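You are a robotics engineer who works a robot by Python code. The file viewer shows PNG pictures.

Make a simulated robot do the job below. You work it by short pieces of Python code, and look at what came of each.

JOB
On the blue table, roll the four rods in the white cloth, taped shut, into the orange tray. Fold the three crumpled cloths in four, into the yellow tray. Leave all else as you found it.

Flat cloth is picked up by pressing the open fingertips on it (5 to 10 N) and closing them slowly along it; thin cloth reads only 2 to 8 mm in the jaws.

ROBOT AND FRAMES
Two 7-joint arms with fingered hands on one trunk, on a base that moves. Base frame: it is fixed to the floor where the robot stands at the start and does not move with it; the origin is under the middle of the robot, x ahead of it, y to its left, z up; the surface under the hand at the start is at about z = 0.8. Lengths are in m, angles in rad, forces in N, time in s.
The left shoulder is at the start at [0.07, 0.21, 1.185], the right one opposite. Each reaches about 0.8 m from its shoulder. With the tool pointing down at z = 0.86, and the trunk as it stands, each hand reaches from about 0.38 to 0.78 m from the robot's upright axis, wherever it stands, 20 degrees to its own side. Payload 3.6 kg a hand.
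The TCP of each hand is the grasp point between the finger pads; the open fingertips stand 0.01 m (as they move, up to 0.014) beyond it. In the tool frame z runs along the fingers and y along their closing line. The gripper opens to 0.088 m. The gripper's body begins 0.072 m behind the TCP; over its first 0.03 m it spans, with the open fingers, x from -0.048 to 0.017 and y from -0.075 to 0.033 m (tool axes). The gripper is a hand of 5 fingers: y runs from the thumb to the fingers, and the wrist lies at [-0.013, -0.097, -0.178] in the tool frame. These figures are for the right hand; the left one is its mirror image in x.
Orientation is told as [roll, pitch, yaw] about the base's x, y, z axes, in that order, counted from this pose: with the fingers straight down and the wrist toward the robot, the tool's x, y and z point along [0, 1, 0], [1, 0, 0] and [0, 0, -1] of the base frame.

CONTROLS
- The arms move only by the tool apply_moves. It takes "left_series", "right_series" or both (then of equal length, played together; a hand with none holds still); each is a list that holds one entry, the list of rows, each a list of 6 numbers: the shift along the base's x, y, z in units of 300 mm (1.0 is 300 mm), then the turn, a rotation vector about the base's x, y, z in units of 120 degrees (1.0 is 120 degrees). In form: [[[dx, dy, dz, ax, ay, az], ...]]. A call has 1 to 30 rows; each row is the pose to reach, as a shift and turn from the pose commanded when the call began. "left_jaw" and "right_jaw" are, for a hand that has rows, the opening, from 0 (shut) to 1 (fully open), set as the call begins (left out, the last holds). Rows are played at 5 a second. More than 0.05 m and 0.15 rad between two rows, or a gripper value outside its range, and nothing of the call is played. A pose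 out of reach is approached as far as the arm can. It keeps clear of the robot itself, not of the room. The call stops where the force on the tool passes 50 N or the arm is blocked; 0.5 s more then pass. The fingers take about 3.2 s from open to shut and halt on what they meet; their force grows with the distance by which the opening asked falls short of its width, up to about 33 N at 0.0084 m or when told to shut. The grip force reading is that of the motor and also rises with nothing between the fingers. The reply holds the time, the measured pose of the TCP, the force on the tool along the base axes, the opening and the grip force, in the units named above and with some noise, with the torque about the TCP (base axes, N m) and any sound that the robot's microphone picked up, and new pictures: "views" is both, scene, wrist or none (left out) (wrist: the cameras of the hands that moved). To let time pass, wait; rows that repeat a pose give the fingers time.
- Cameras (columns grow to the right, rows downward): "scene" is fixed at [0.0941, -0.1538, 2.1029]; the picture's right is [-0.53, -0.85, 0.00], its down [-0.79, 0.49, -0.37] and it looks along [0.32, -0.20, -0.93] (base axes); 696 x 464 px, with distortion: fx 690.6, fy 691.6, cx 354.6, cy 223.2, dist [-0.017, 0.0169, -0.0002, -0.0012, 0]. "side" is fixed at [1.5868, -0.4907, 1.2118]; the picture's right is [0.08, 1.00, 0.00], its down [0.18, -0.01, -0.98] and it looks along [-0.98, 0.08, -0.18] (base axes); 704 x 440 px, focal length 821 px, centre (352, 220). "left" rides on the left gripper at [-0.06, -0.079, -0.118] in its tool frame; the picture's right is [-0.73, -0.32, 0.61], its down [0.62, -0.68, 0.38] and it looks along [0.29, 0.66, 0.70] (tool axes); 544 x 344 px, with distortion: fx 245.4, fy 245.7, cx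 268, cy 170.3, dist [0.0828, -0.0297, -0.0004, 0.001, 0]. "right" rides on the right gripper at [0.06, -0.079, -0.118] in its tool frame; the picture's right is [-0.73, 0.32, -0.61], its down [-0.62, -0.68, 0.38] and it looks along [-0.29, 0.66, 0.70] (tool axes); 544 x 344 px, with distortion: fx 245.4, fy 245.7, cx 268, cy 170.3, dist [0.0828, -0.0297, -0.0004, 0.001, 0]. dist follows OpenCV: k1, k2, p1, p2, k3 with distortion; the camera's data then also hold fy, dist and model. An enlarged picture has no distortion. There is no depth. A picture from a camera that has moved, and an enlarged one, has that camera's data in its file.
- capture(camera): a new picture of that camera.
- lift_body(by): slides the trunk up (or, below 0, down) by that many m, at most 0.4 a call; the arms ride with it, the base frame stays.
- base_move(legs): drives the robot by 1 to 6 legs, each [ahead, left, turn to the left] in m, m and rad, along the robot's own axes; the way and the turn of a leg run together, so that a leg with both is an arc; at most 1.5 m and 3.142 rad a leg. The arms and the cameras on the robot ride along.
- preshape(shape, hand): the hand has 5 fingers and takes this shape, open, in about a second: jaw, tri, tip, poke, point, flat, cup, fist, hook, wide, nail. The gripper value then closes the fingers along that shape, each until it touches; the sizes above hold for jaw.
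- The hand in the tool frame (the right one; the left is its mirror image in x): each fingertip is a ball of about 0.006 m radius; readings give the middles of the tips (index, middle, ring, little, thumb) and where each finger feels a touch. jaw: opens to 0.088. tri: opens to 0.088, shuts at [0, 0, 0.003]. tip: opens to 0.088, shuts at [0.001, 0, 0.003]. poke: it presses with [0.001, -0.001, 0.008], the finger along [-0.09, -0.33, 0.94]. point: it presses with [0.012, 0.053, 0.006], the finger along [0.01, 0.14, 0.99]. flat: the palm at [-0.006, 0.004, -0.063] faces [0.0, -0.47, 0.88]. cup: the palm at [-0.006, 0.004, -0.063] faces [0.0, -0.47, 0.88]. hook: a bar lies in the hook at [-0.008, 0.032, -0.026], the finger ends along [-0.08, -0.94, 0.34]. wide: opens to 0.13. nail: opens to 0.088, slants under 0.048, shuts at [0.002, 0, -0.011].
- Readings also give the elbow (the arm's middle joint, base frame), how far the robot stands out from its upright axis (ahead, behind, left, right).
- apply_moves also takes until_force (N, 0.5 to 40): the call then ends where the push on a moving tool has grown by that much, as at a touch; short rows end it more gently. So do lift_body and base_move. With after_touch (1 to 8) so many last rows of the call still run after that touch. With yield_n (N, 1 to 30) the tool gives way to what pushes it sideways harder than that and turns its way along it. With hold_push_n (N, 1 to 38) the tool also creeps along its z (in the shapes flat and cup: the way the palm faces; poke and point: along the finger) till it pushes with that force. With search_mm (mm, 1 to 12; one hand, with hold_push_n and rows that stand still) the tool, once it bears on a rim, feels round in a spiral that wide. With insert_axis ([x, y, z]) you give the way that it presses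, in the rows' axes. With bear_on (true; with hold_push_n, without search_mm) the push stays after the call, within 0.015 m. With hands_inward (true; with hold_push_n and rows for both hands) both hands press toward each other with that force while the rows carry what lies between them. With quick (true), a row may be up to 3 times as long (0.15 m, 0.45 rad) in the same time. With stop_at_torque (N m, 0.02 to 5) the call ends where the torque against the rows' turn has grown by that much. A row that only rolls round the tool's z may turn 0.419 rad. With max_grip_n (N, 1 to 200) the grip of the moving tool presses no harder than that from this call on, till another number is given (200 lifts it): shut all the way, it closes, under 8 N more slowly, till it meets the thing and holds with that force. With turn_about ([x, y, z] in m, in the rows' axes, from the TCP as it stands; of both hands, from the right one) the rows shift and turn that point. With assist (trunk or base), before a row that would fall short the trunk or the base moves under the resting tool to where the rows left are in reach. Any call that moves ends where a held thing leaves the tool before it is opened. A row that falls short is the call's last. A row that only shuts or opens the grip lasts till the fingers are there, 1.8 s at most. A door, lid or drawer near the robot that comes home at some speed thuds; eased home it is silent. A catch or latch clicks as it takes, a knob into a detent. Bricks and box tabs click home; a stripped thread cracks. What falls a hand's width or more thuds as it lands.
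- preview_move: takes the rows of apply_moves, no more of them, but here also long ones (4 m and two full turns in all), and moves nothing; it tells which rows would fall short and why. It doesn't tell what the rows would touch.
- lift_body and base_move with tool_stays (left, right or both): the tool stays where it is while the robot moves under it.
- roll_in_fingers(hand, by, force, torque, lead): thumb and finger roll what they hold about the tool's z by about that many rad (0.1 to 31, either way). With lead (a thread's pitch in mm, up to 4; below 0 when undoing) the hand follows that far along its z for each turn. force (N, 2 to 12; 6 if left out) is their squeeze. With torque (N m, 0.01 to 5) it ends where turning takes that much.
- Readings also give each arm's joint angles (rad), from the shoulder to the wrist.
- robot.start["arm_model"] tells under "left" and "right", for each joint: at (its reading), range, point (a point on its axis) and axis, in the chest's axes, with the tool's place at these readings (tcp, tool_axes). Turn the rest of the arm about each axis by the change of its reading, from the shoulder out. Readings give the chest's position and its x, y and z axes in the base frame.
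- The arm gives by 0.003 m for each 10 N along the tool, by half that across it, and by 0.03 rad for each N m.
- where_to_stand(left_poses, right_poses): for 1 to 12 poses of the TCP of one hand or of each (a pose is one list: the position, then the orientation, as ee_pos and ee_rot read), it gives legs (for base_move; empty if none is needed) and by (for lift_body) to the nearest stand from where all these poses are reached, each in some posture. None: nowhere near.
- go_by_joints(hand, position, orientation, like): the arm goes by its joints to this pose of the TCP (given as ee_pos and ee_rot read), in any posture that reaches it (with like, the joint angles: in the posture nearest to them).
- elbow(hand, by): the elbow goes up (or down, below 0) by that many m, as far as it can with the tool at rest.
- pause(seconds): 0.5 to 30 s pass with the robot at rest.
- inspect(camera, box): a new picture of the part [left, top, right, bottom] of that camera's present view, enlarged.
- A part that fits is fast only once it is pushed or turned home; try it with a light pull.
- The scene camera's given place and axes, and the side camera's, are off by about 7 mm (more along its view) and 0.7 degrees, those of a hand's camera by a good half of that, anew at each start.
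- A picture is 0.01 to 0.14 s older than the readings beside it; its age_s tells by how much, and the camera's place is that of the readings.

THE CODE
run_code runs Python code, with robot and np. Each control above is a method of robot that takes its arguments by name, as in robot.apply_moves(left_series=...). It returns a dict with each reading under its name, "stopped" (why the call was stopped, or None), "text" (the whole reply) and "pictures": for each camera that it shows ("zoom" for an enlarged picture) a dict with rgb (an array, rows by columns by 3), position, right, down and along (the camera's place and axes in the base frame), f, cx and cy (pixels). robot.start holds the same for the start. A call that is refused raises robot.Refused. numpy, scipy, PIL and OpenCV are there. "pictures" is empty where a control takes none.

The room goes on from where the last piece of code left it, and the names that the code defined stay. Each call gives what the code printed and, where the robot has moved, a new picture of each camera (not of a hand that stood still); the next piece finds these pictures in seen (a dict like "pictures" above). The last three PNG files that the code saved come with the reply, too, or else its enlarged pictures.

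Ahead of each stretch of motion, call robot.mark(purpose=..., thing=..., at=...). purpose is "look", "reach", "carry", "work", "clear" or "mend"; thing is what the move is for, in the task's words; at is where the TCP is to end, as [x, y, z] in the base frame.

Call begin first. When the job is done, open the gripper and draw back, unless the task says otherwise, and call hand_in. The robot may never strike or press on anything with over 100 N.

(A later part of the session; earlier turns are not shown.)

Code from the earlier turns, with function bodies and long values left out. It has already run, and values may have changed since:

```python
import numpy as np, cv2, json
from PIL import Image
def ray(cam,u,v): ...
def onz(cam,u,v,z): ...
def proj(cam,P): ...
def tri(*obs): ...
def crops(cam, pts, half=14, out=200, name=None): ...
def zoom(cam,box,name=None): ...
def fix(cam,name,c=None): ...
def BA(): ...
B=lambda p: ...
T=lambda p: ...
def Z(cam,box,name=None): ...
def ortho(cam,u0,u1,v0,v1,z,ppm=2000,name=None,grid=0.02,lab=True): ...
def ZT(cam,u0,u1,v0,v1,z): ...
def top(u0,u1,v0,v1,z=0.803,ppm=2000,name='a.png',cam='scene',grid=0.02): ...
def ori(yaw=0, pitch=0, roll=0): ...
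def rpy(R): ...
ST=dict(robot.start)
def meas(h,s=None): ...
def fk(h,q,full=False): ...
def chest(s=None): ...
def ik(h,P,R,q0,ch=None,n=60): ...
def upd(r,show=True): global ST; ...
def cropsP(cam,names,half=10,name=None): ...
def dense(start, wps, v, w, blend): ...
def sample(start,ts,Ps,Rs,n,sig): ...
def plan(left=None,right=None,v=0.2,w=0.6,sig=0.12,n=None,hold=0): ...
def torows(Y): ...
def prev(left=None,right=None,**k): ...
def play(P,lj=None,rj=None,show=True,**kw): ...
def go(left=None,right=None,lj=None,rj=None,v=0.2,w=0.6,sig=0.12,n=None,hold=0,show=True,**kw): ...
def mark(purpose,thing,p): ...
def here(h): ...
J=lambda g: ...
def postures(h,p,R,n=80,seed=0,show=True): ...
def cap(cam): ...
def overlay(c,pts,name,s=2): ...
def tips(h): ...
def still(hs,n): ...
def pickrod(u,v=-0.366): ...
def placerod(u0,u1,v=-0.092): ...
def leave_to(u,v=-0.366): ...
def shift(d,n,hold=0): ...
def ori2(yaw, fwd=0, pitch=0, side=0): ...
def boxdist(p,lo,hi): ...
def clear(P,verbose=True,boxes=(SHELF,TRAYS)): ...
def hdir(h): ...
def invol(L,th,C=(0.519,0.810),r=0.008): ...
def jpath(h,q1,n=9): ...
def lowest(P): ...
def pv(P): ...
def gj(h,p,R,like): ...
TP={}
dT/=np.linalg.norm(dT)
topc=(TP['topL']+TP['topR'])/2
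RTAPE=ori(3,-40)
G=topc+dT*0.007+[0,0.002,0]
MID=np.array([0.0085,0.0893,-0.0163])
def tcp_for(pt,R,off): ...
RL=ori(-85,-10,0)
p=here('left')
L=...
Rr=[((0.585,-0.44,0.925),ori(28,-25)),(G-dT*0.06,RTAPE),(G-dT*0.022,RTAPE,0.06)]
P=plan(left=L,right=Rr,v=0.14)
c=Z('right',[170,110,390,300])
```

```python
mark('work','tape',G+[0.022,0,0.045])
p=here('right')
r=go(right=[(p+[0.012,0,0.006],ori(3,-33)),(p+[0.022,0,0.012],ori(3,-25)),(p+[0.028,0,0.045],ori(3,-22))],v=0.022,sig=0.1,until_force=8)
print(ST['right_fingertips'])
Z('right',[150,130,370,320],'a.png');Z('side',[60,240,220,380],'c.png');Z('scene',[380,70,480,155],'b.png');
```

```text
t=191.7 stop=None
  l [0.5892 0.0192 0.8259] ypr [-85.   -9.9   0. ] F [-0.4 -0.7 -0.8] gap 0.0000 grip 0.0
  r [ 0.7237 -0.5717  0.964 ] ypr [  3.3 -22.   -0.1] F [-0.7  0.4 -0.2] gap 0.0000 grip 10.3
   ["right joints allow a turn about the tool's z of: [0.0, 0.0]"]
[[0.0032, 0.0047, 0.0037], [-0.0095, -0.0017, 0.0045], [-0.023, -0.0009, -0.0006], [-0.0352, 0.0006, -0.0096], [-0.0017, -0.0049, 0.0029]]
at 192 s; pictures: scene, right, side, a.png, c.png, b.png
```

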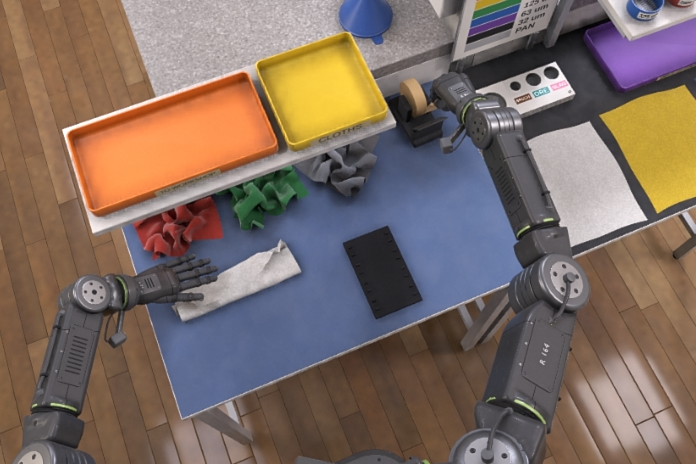

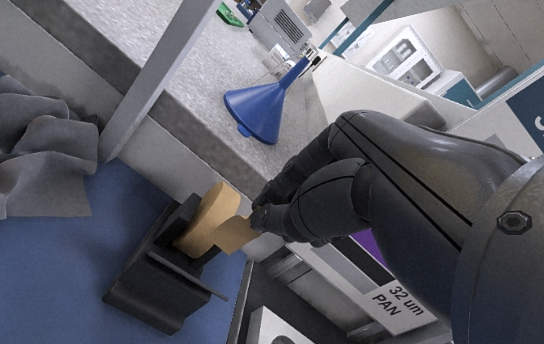

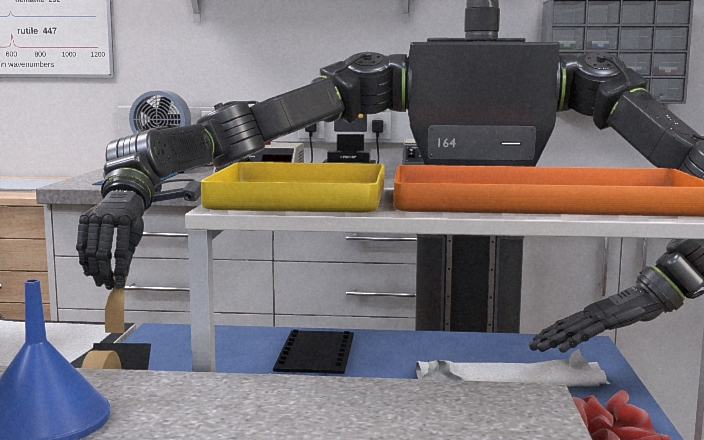

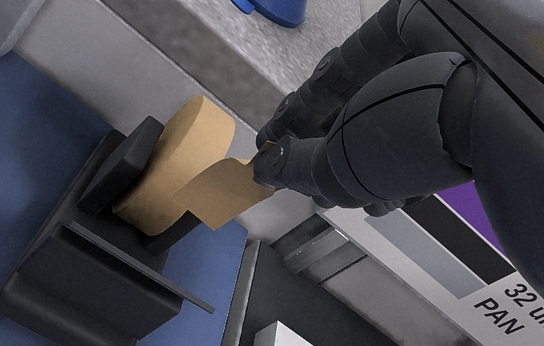

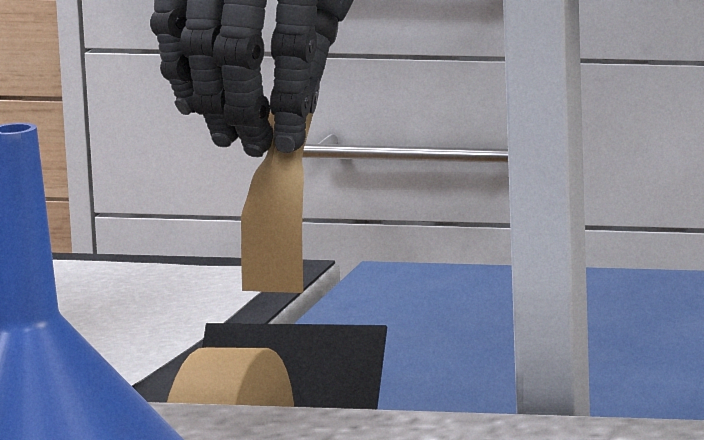

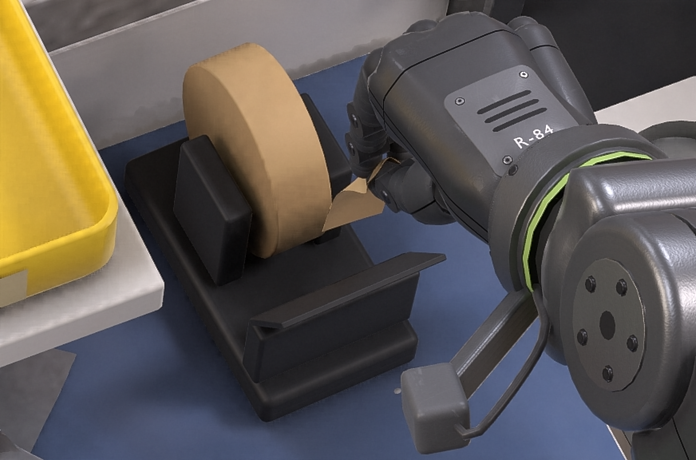

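```python
ca=Z('right',[195,190,285,270],'a.png');cb=Z('side',[80,270,160,340],'b.png')
```

```text
at 192 s; pictures: a.png, b.png
```

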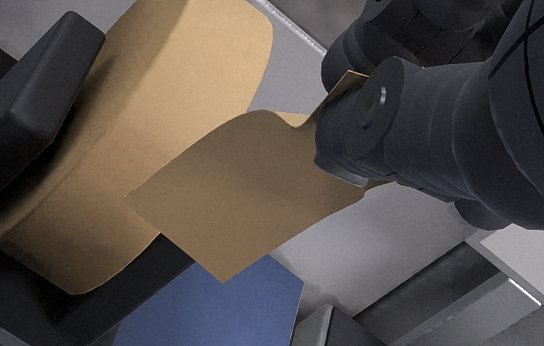

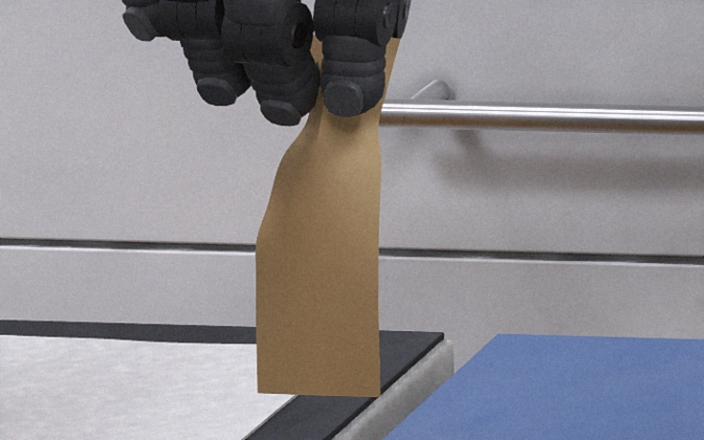

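```python
p,R=meas('right')
for n,a,b in[('endL',(124,198),(380,397)),('endR',(224,283),(258,393)),('topL',(348,70),(400,38))]:
    q,e=tri((ca,*a),(cb,*b));print(n,T(q),e,'tool',R.T@(q-p))
```

```text
endL [ 0.7412 -0.5622  0.906 ] [0.0004, 0.0004] tool [ 0.0087 -0.0051  0.0605]
endR [ 0.7396 -0.5862  0.9056] [0.0004, 0.0004] tool [-0.0152 -0.008   0.0598]
topL [ 0.72   -0.5626  0.9696] [0.0001, 0.0001] tool [ 0.0094 -0.0008 -0.0064]
at 192 s; pictures: none, as the robot has not moved
```

```python
mark('carry','tape',(0.556,-0.110,0.833))
Rr=[((0.64,-0.53,0.955),ori(5,-28)),((0.565,-0.27,0.915),ori(3,-38)),((0.574,-0.110,0.882),ori(0,-42,0),0.12)]
P=plan(right=Rr,v=0.17);pv(P)
play(P)
ca=Z('right',[185,190,285,280],'a.png');cb=Z('side',[430,290,570,390],'b.png');cc=Z('left',[200,20,360,180],'c.png')
```

```text
['every row is in reach'] 20
right shelf clearance (np.float64(0.041), 5, 5) ik err 0.0002 q [ 0.32  0.17 -0.84  1.75 -0.8  -0.99  1.12] elbow [ 0.1935 -0.3409  0.9029]
right table clearance (np.float64(0.091), 19, 2)
t=196.8 stop=None
  l [0.5891 0.0204 0.8259] ypr [-85. -10.   0.] F [-0.1 -1.1 -0.5] gap 0.0000 grip 0.2
  r [ 0.5742 -0.1097  0.8822] ypr [  0.  -41.9   0.1] F [-1.1  0.8  0.7] gap 0.0000 grip 10.3
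   ["right joints allow a turn about the tool's z of: [0.698, -1.92]"]
at 197 s; pictures: scene, right, side, a.png, b.png, c.png
```

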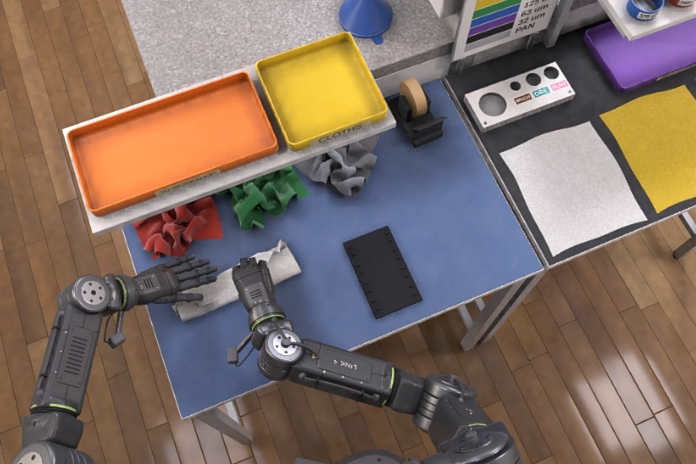

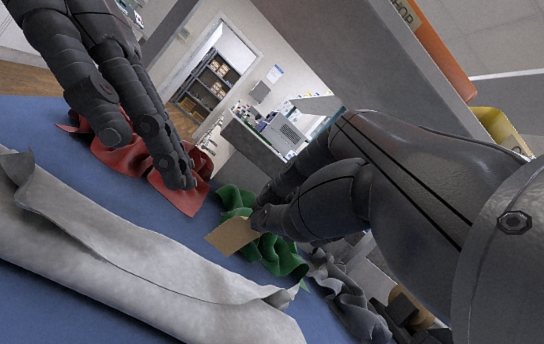

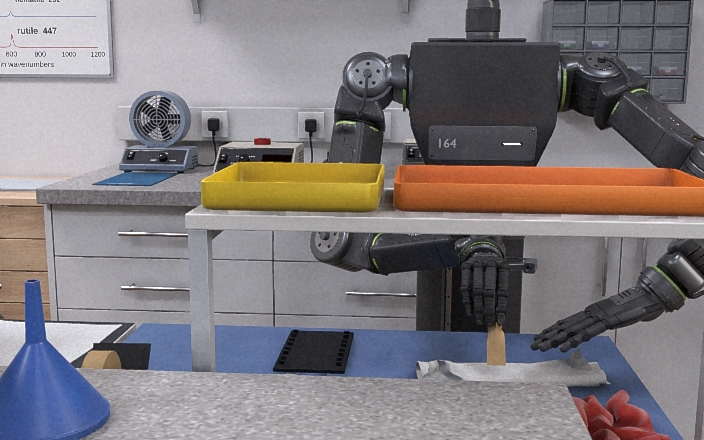

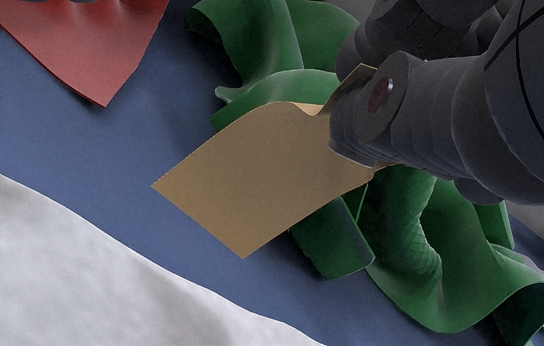

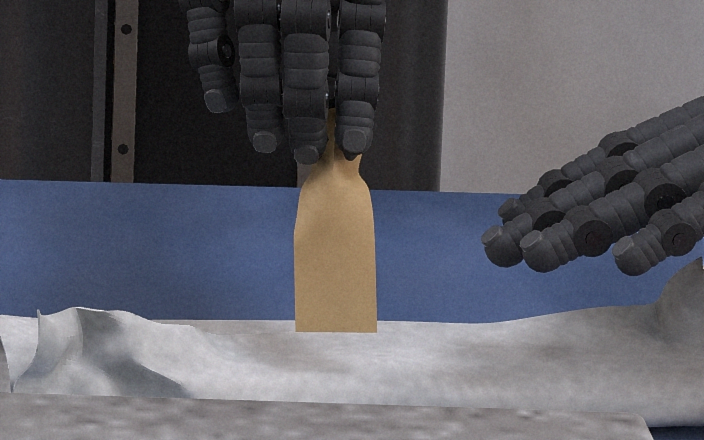

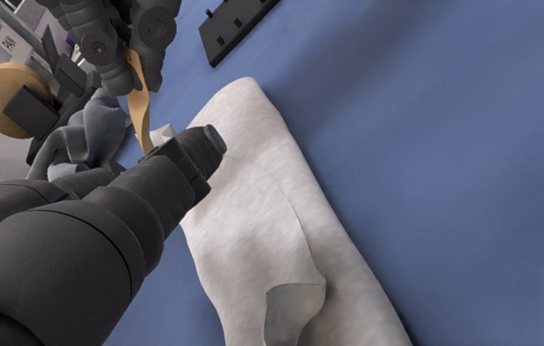

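```python
p,R=meas('right')
for n,a,b in[('endL',(151,186),(377,333)),('endR',(244,259),(296,332))]:
    q,e=tri((ca,*a),(cb,*b));print(n,T(q),e,'tool',R.T@(q-p))
c=cap('right');a=ortho(c,0.52,0.66,-0.22,0.04,0.819,3000)
c=cap('left');b=ortho(c,0.52,0.66,-0.22,0.04,0.819,3000)
Image.fromarray(np.vstack([a,b])).save('a.png')
```

```text
endL [ 0.6103 -0.1013  0.8316] [0.0002, 0.0002] tool [ 0.0083 -0.0069  0.0618]
endR [ 0.6085 -0.1253  0.8306] [0.0001, 0.0001] tool [-0.0157 -0.0089  0.0613]
at 197 s; pictures: a.png
```

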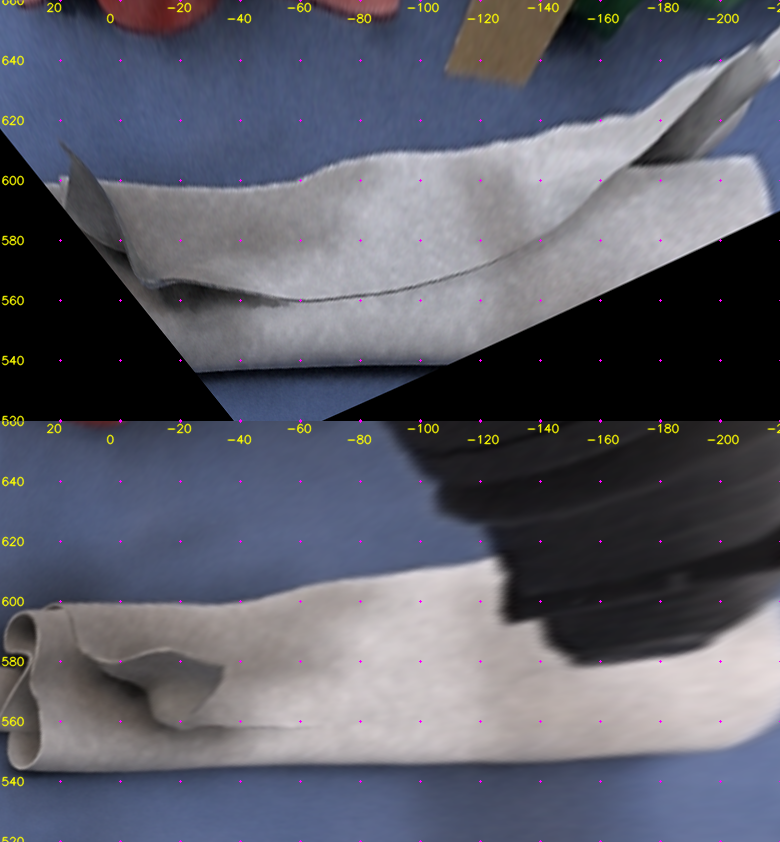

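```python
mark('work','tape',(0.551,-0.110,0.833))
go(right=[((0.572,-0.110,0.868),ori(0,-43)),((0.560,-0.110,0.853),ori(0,-46)),((0.553,-0.110,0.840),ori(0,-48)),((0.551,-0.110,0.833),ori(0,-48))],v=0.03,sig=0.1)
ca=Z('right',[150,150,300,290],'a.png');cb=Z('side',[430,310,570,400],'b.png');cc=Z('left',[200,20,360,180],'c.png')
```

```text
t=199.4 stop=None
  l [0.5889 0.0203 0.8259] ypr [-85. -10.   0.] F [-0.1 -1.  -0.5] gap 0.0000 grip 0.0
  r [ 0.5505 -0.1104  0.8328] ypr [  0.2 -47.8  -0.1] F [-1.9  0.8  2. ] gap 0.0000 grip 10.4
   ["right joints allow a turn about the tool's z of: [0.698, -2.269]"]
at 199 s; pictures: scene, right, side, a.png, b.png, c.png
```

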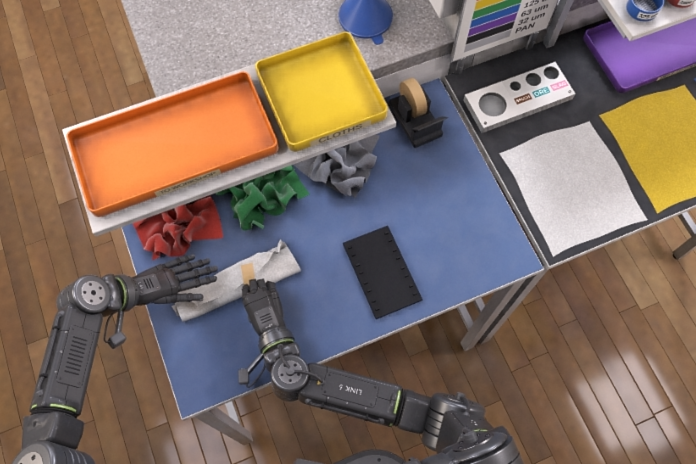

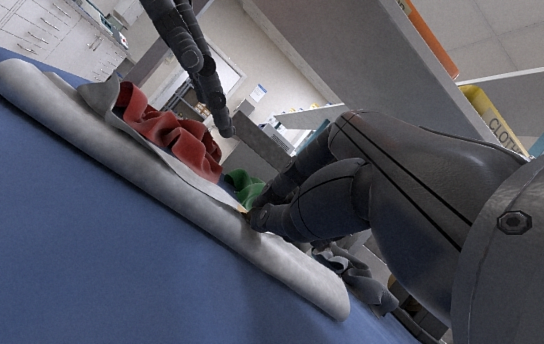

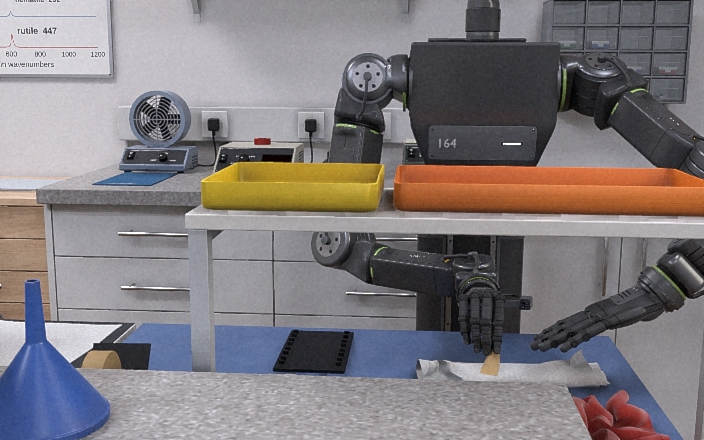

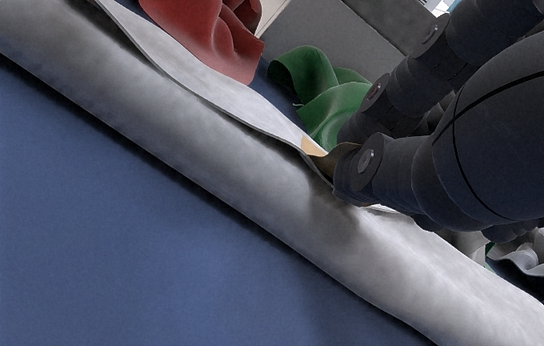

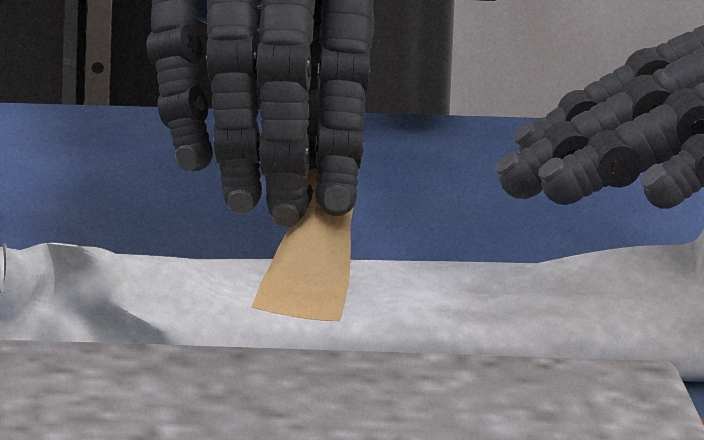

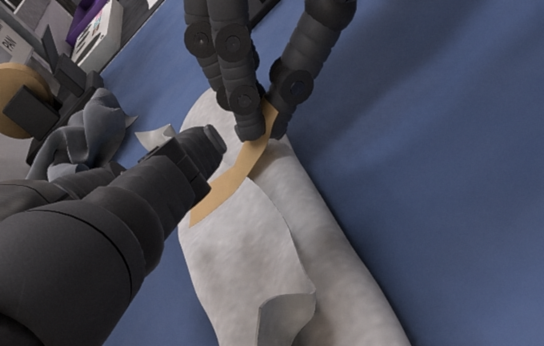

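```python
top(0.52,0.66,-0.22,0.04,0.819,3500,'a.png');print([T(p) for p in tips('left')],[T(p) for p in tips('right')])
```

```text
[array([ 0.5867, -0.0566,  0.8602]), array([ 0.605 , -0.0648,  0.8569]), array([ 0.6235, -0.0559,  0.8615]), array([ 0.6393, -0.0337,  0.8663]), array([ 0.5588, -0.0225,  0.872 ])] [array([ 0.5564, -0.1072,  0.8338]), array([ 0.5527, -0.1199,  0.8285]), array([ 0.5495, -0.1334,  0.8326]), array([ 0.5439, -0.1456,  0.8397]), array([ 0.5494, -0.1121,  0.8272])]
at 199 s; pictures: a.png
```

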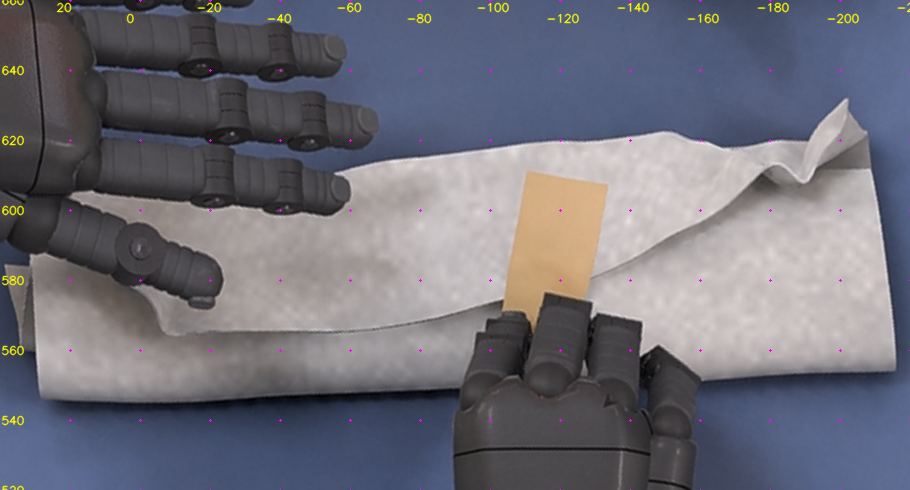

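```python
RL=ori(-85,-10,8)
mark('work','tape',tcp_for((0.603,-0.126,0.824),RL,MID))
go(left=[(tcp_for((0.603,-0.120,0.845),RL,MID),RL),(tcp_for((0.603,-0.126,0.829),RL,MID),RL,0.04)],v=0.08,sig=0.1,show=False)
r=play(still(['left'],7),hold_push_n=7,bear_on=True)
print([T(p) for p in tips('left')])
mark('clear','tape',(0.50,-0.125,0.85))
go(right=[((0.548,-0.110,0.834),None,0.004),((0.50,-0.125,0.848),None,0.06)],rj=J(0.016),sig=0.08)
top(0.52,0.66,-0.22,0.04,0.819,3500,'a.png');Z('right',[120,100,320,290],'b.png');
```

```text
t=204.1 stop=None
  l [ 0.5895 -0.04    0.7844] ypr [-84.8 -10.9   7.9] F [-0.  -2.3  6.3] gap 0.0000 grip 0.0
  r [ 0.5504 -0.1109  0.8329] ypr [  0.1 -47.8  -0.1] F [-1.8  1.   1.2] gap 0.0000 grip 9.7
   ["left joints allow a turn about the tool's z of: [0.698, -0.349]"]
[array([ 0.5835, -0.1166,  0.8199]), array([ 0.6038, -0.1222,  0.8202]), array([ 0.6212, -0.1152,  0.8248]), array([ 0.6355, -0.0925,  0.8315]), array([ 0.5547, -0.0836,  0.8262])]
t=208.0 stop=None
  l [ 0.5899 -0.0395  0.7863] ypr [-84.9 -11.4   7.9] F [-0.2 -1.3  7.8] gap 0.0000 grip 0.0
  r [ 0.4999 -0.1248  0.848 ] ypr [  0.1 -47.8  -0.1] F [-0.5  1.2  0.2] gap 0.0162 grip 0.0
   ["right joints allow a turn about the tool's z of: [0.873, -4.538]"]
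at 208 s; pictures: scene, right, left, side, a.png, b.png
```

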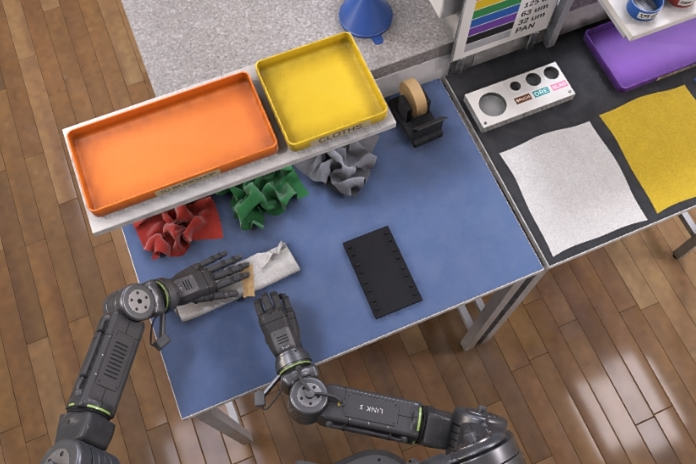

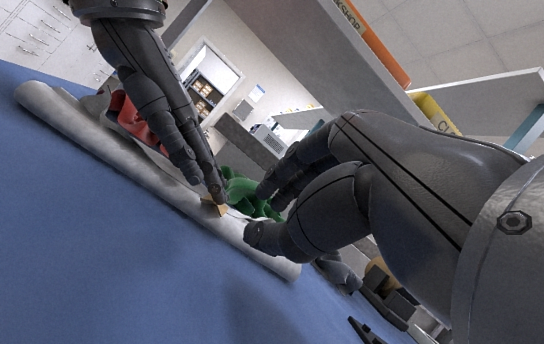

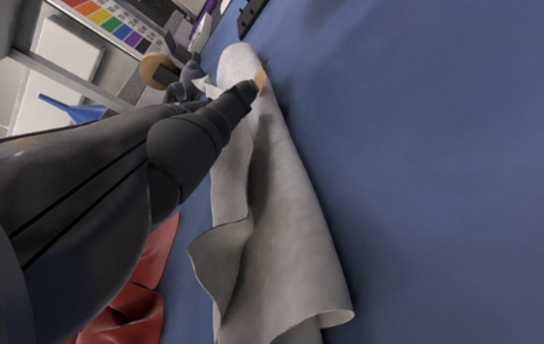

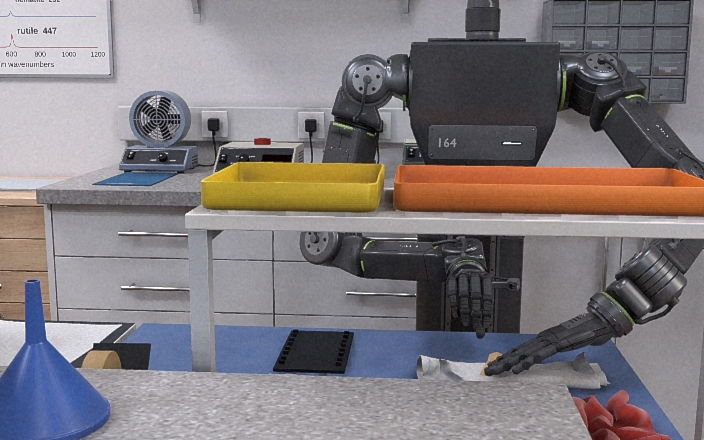

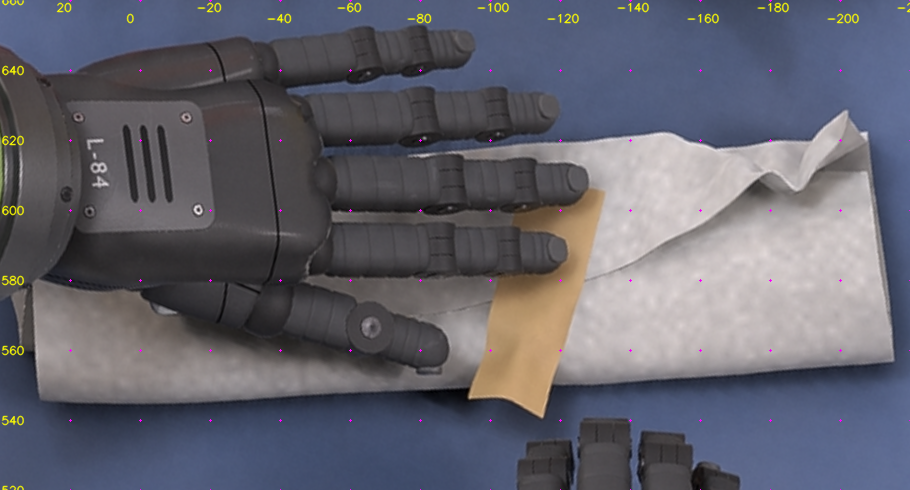

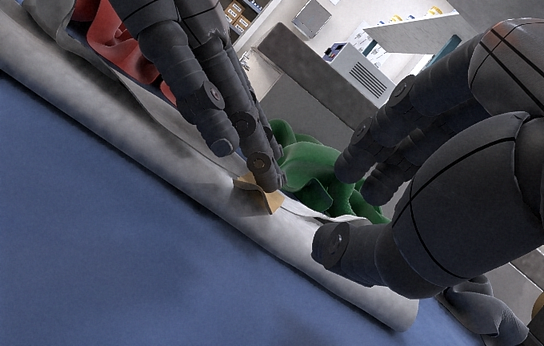

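```python
def pressL(u,v,F=9,n=7):
    p=here('left')
    t=tcp_for((u,v,0.826),RL,MID)
    go(left=[((p[0],p[1],t[2]+0.014),RL,0.05),((t[0],t[1],t[2]+0.016),RL,0.06),(t,RL,0.04)],sig=0.08,show=False)
    r=play(still(['left'],n),hold_push_n=F)
    print([T(p) for p in tips('left')[:2]])
mark('work','tape',tcp_for((0.579,-0.119,0.822),RL,MID))
pressL(0.579,-0.119)
top(0.52,0.66,-0.22,0.04,0.819,3500,'a.png');Z('right',[160,140,280,260],'b.png');
```

```text
t=212.0 stop=None
  l [ 0.5669 -0.0308  0.7829] ypr [-84.9 -11.3   8.1] F [-0.5 -2.4  8.5] gap 0.0000 grip 0.0
  r [ 0.4999 -0.1249  0.8478] ypr [  0.1 -47.8  -0.1] F [-0.6  1.2  0.1] gap 0.0162 grip 0.1
   ["left joints allow a turn about the tool's z of: [0.873, -0.349]"]
[array([ 0.5614, -0.108 ,  0.819 ]), array([ 0.5808, -0.115 ,  0.8211])]
at 212 s; pictures: scene, left, side, a.png, b.png
```

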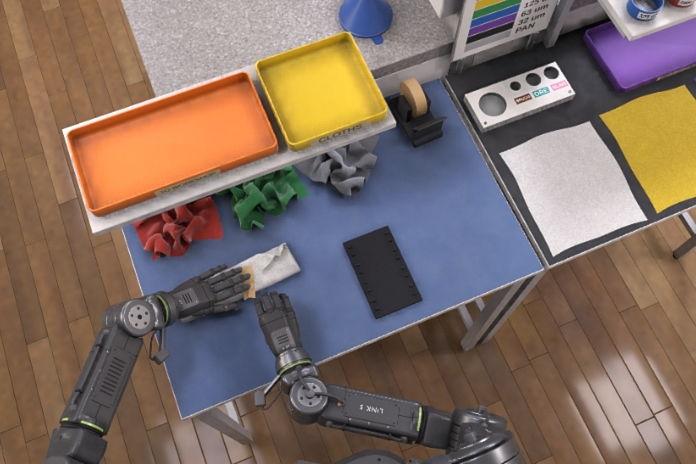

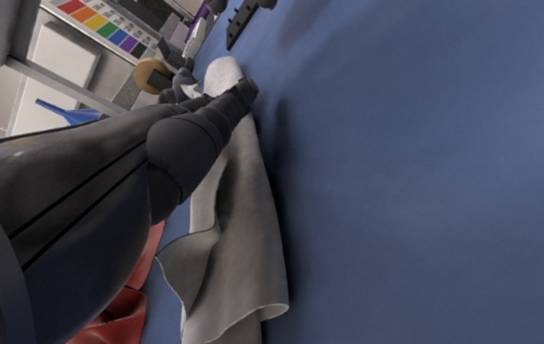

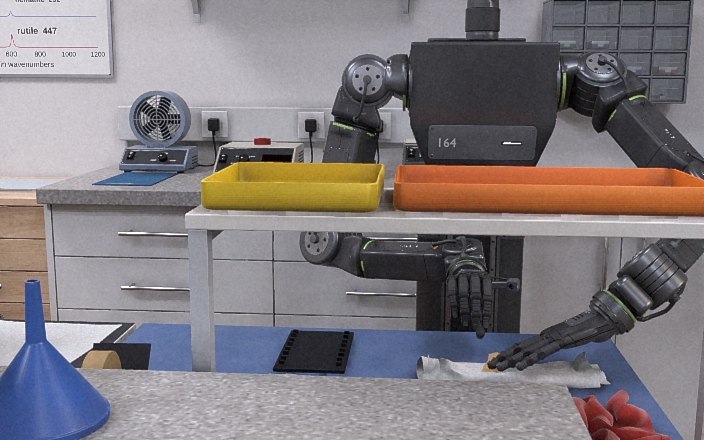

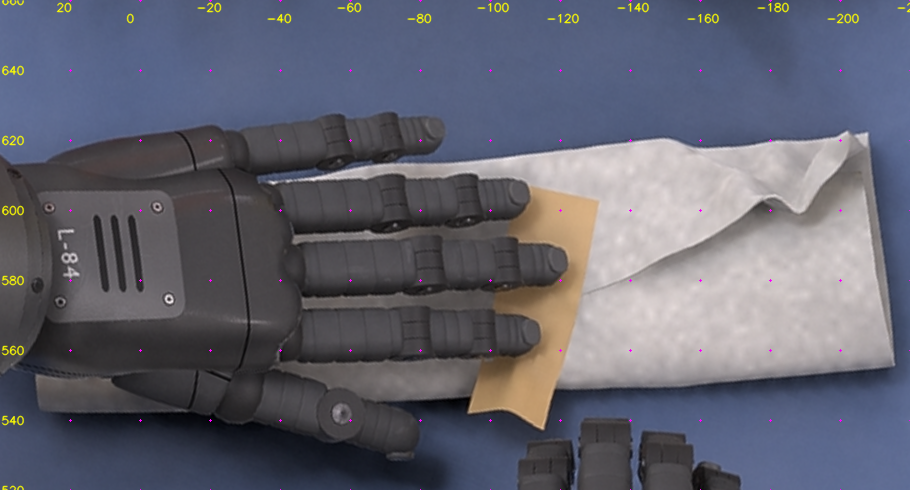

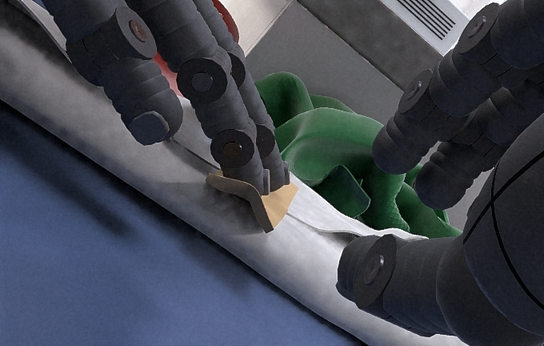

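```python
mark('work','tape',tcp_for((0.569,-0.122,0.822),RL,MID))
pressL(0.569,-0.122,F=8,n=7)
Z('right',[160,140,280,260],'b.png');top(0.52,0.66,-0.22,0.04,0.819,3500,'a.png');
```

```text
t=215.9 stop=None
  l [ 0.5566 -0.034   0.7825] ypr [-84.9 -10.9   8.1] F [-0.3 -2.3  5.7] gap 0.0000 grip 0.0
  r [ 0.5001 -0.125   0.8477] ypr [  0.1 -47.8  -0.1] F [-0.6  1.2  0.2] gap 0.0162 grip 0.0
   ["left joints allow a turn about the tool's z of: [1.047, -0.349]"]
[array([ 0.5513, -0.1102,  0.8176]), array([ 0.571 , -0.1183,  0.8193])]
at 216 s; pictures: scene, left, side, b.png, a.png
```

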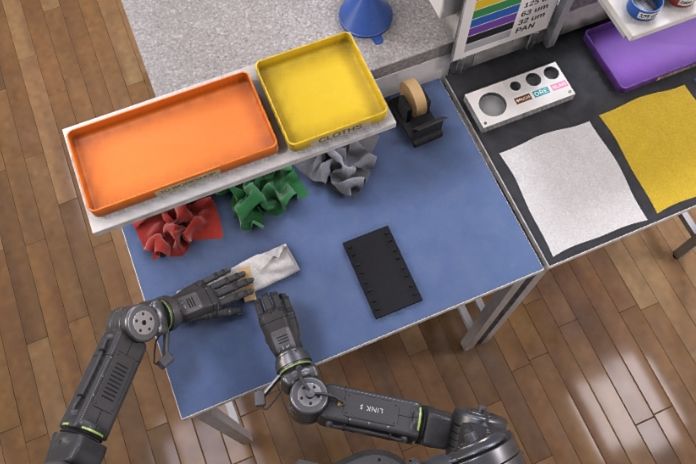

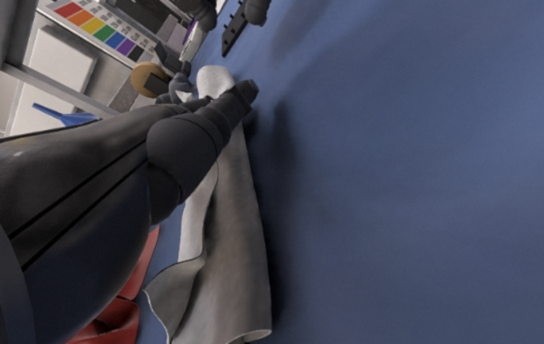

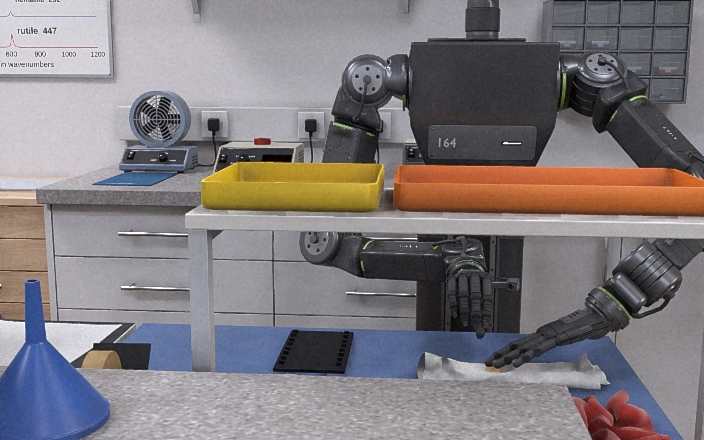

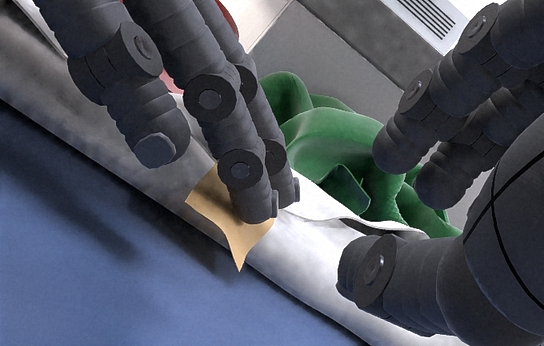

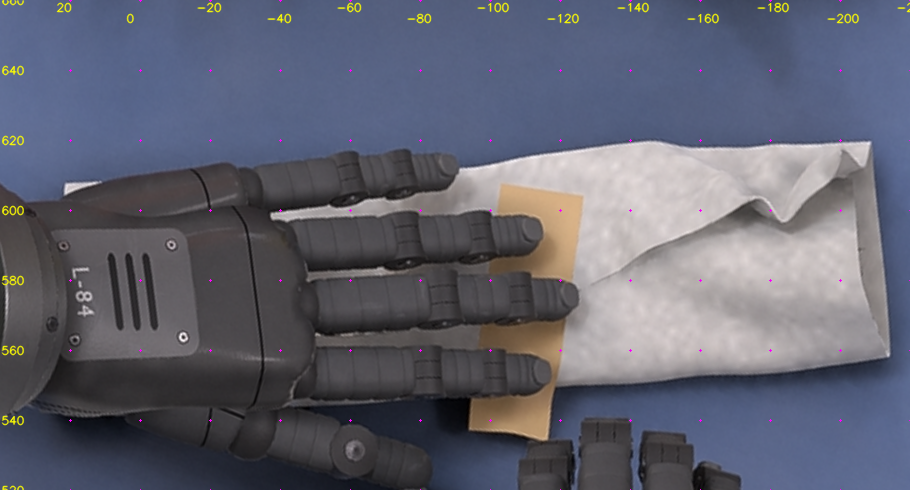

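```python
p=here('left')
mark('clear','tape',(0.52,0.12,0.90))
L=[((p[0],p[1],0.81),RL,0.06),((0.52,0.12,0.90),ori(-55,-8))]
Rr=[((0.50,-0.125,0.852),None,0.005),((0.53,-0.10,0.875),ori(1,-25),0.06),((0.578,-0.088,0.865),ori(2,-2),0.06)]
P=plan(left=L,right=Rr,v=0.14);pv(P)
play(P,rj=1.0)
top(0.50,0.68,-0.26,0.08,0.817,2800,'a.png');Z('left',[280,20,500,240],'b.png');Z('right',[60,60,380,344],'c.png');
print(ST['right_joint angles'])
```

```text
["right hand would fall short: row 14 (row 14: the arm would meet the robot's body; short by 0.004 m and 0.035 rad; another posture of the arm reaches the last pose; with assist the robot looks for a place from which the rows are in reach)"] 14
left shelf clearance (np.float64(0.1), 3, 0) ik err 0.0002 q [ 0.88  1.1  -1.08  1.79  1.59 -0.77 -0.49] elbow [0.2101 0.3732 1.0937]
right shelf clearance (np.float64(0.11), 13, 3) ik err 0.0002 q [ 0.46 -0.22 -0.43  1.53 -0.27 -1.41  0.4 ] elbow [ 0.2335 -0.2308  0.934 ]
hands apart 0.053 3
left table clearance (np.float64(-0.013), 0, 5)
right table clearance (np.float64(0.048), 0, 2)
t=220.6 stop=None
  l [0.5204 0.1211 0.8965] ypr [-55.   -8.2   0. ] F [-0.1 -1.3 -1.2] gap 0.0000 grip 0.2
  r [ 0.5736 -0.0886  0.8656] ypr [ 2.  -4.2  0. ] F [-0.1 -0.  -0.2] gap 0.0791 grip 0.1
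   ["right hand out of reach, approached as far as the arm can: row 14 (row 14: the arm would meet the robot's body; short by 0.004 m and 0.035 rad)", "left joints allow a turn about the tool's z of: [1.92, -1.396]", "right joints allow a turn about the tool's z of: [0.0, -2.094]"]
[0.44, -0.176, -0.487, 1.59, -0.265, -1.41, 0.452]
at 222 s; pictures: scene, right, left, side, a.png, b.png, c.png
```

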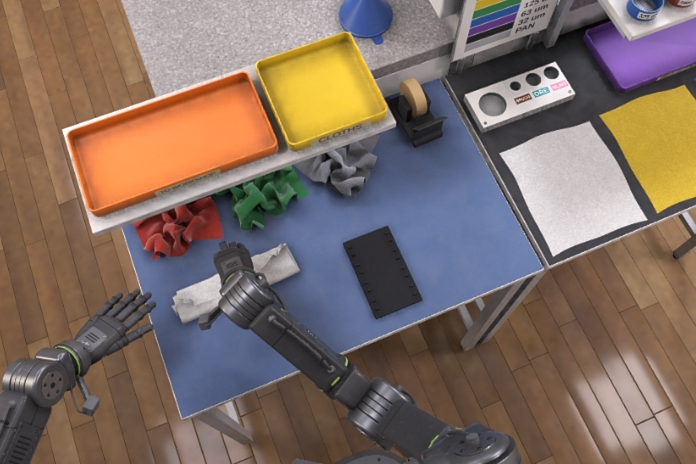

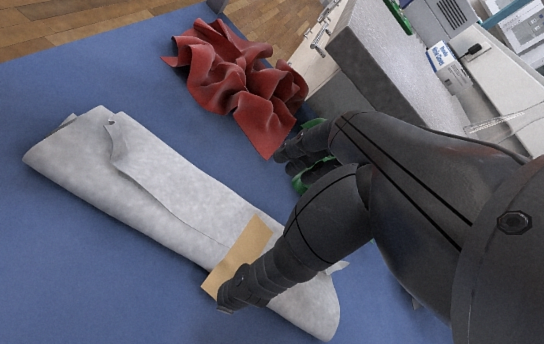

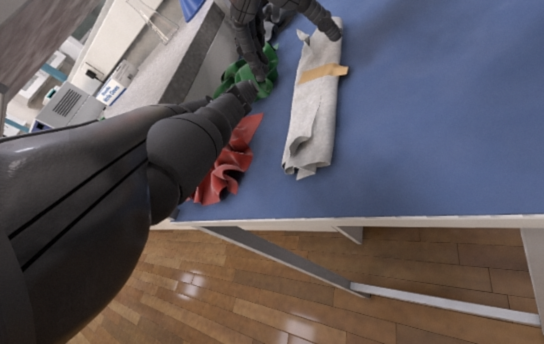

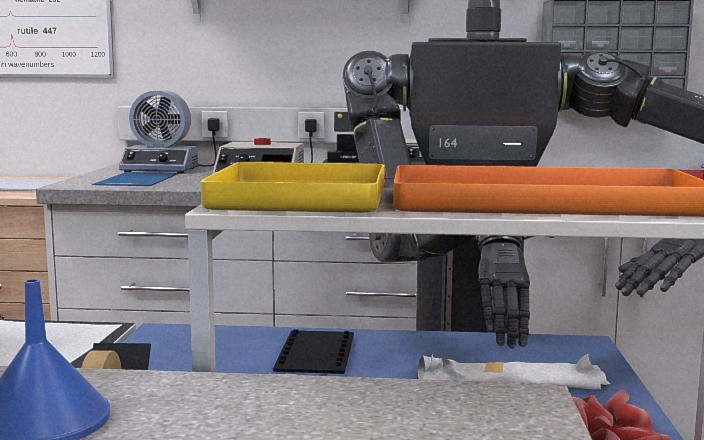

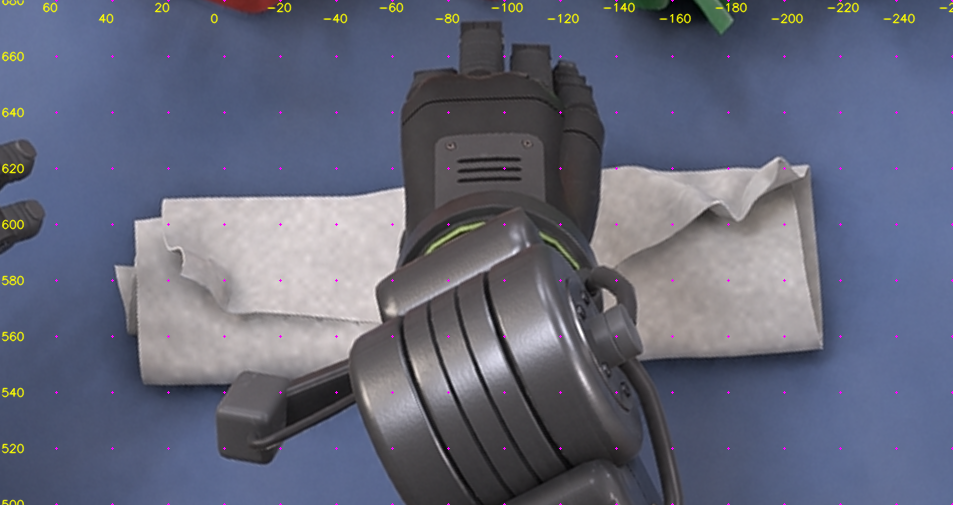

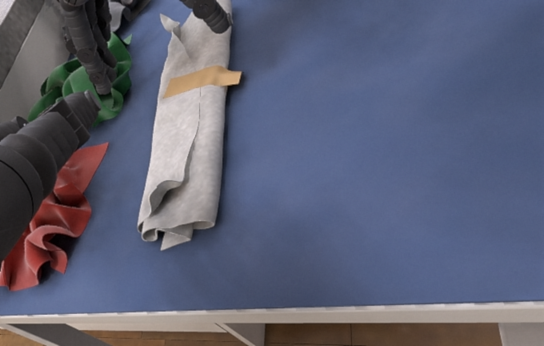

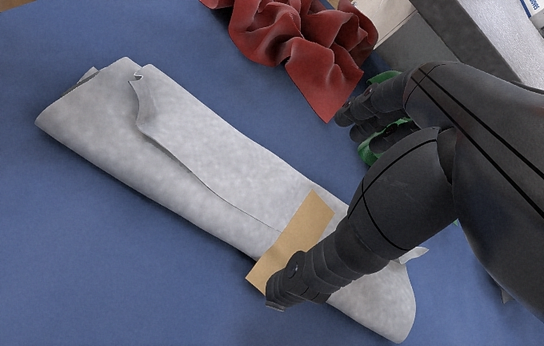

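```python
Z('left',[285,45,365,105],'a.png');Z('right',[185,200,295,310],'b.png')
ops=postures('right',(0.578,-0.088,0.86),ori(2,-4),n=60)
qr,e,_=ik('right',B((0.578,-0.088,0.86)),ori(2,-4),[1.45,0.2,-1.8,1.55,0.7,-1.2,1.6]);print(qr,e);jpath('right',qr)
```

```text
[ 0.36 -0.4  -0.24  1.55 -0.45 -1.3   0.21] [ 0.2  -0.18  0.94] 0.0
   [ 0.37 -0.38 -0.26  1.55  2.71  1.3  -2.92] [ 0.21 -0.19  0.93] 0.02
   [ 0.43 -0.2  -0.45  1.55 -0.28 -1.37  0.42] [ 0.23 -0.23  0.93] 0.04
   [ 0.92  0.25 -1.21  1.55 -2.85  1.37 -2.01] [ 0.33 -0.36  1.01] 0.01
   [ 1.19  0.3  -1.57  1.55  0.5  -1.26  1.4 ] [ 0.36 -0.37  1.08] 0.15
   [ 1.37  0.28 -1.8   1.55 -2.52  1.17 -1.59] [ 0.37 -0.37  1.12] 0.25
   [ 1.41  0.27 -1.86  1.55  0.65 -1.14  1.6 ] [ 0.38 -0.36  1.13] 0.27
   [ 1.77  0.05 -2.38  1.55 -2.27  0.83 -1.16] [ 0.38 -0.3   1.23] 0.19
[ 1.4051  0.2724 -1.8556  1.5523  0.6418 -1.1433  1.5927] 5.366473713958047e-05
    [ 0.572 -0.087  0.867] low 0.867 elbow [ 0.23 -0.24  0.93]
    [ 0.58  -0.038  0.906] low 0.909 elbow [ 0.26 -0.25  0.94]
    [0.575 0.001 0.929] low 0.934 elbow [ 0.29 -0.27  0.96]
    [0.566 0.027 0.936] low 0.941 elbow [ 0.31 -0.28  0.99]
    [0.557 0.037 0.929] low 0.934 elbow [ 0.33 -0.3   1.01]
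    [0.552 0.03  0.913] low 0.917 elbow [ 0.35 -0.31  1.04]
    [0.555 0.006 0.893] low 0.895 elbow [ 0.36 -0.33  1.07]
    [ 0.564 -0.034  0.874] low 0.875 elbow [ 0.37 -0.35  1.1 ]
    [ 0.578 -0.088  0.86 ] low 0.86 elbow [ 0.38 -0.36  1.13]
at 224 s; pictures: a.png, b.png
```

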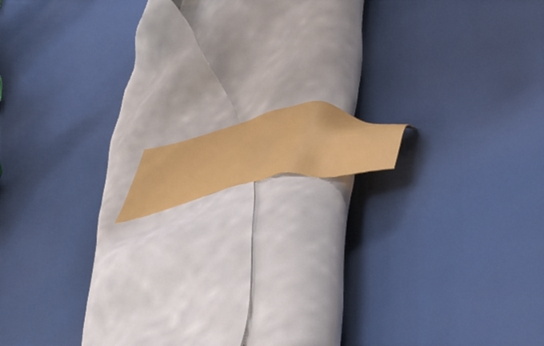

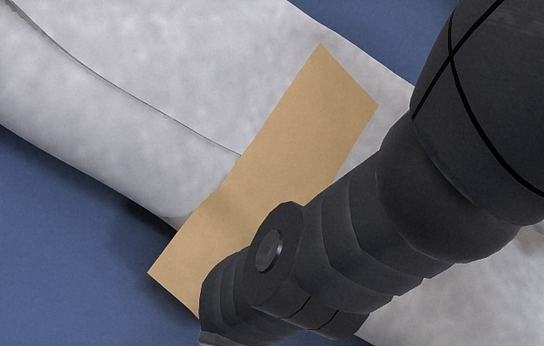

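```python
mark('reach','roll',(0.579,-0.085,0.811))
go(right=[((0.579,-0.085,0.845),ori(2,-5)),((0.579,-0.085,0.817),ori(2,-5),0.04)],v=0.05,sig=0.08,rj=1.0)
r=upd(robot.elbow(hand='right',by=0.2));print(r['right_joint angles'],T(r['right_elbow']));print(r['text'][-200:])
Z('right',[150,100,380,344],'c.png');
```

```text
t=225.6 stop=None
  l [0.5204 0.121  0.8965] ypr [-55.1  -8.2  -0. ] F [ 0.3 -1.2 -1.1] gap 0.0000 grip 0.1
  r [ 0.5746 -0.086   0.8179] ypr [ 1.9 -7.1 -0.1] F [-0.3  0.1  0.2] gap 0.0791 grip 0.0
   ["right joints allow a turn about the tool's z of: [0.349, -2.094]"]
t=227.6 stop=None
  l [0.5203 0.1208 0.8965] ypr [-55.1  -8.2  -0. ] F [ 0.4 -1.3 -1. ] gap 0.0000 grip 0.2
  r [ 0.5745 -0.0869  0.8176] ypr [ 1.9 -7.1 -0.1] F [0.1 0.3 0.1] gap 0.0791 grip 0.1
[1.403, 0.206, -2.021, 1.51, 0.536, -1.079, 1.784] [ 0.3775 -0.3495  1.124 ]
ding: [-0.012, -0.1046, -0.16]
stands out: [0.63, 0.27, 0.55, 0.32]
chest position: [-0.0049, -0.1012, 1.1876]
chest axes: [[0.9869, -0.1611, -0.0029], [0.1611, 0.9869, -0.001], [0.0031, 0.0006, 1.0]]
at 228 s; pictures: scene, right, side, c.png
```

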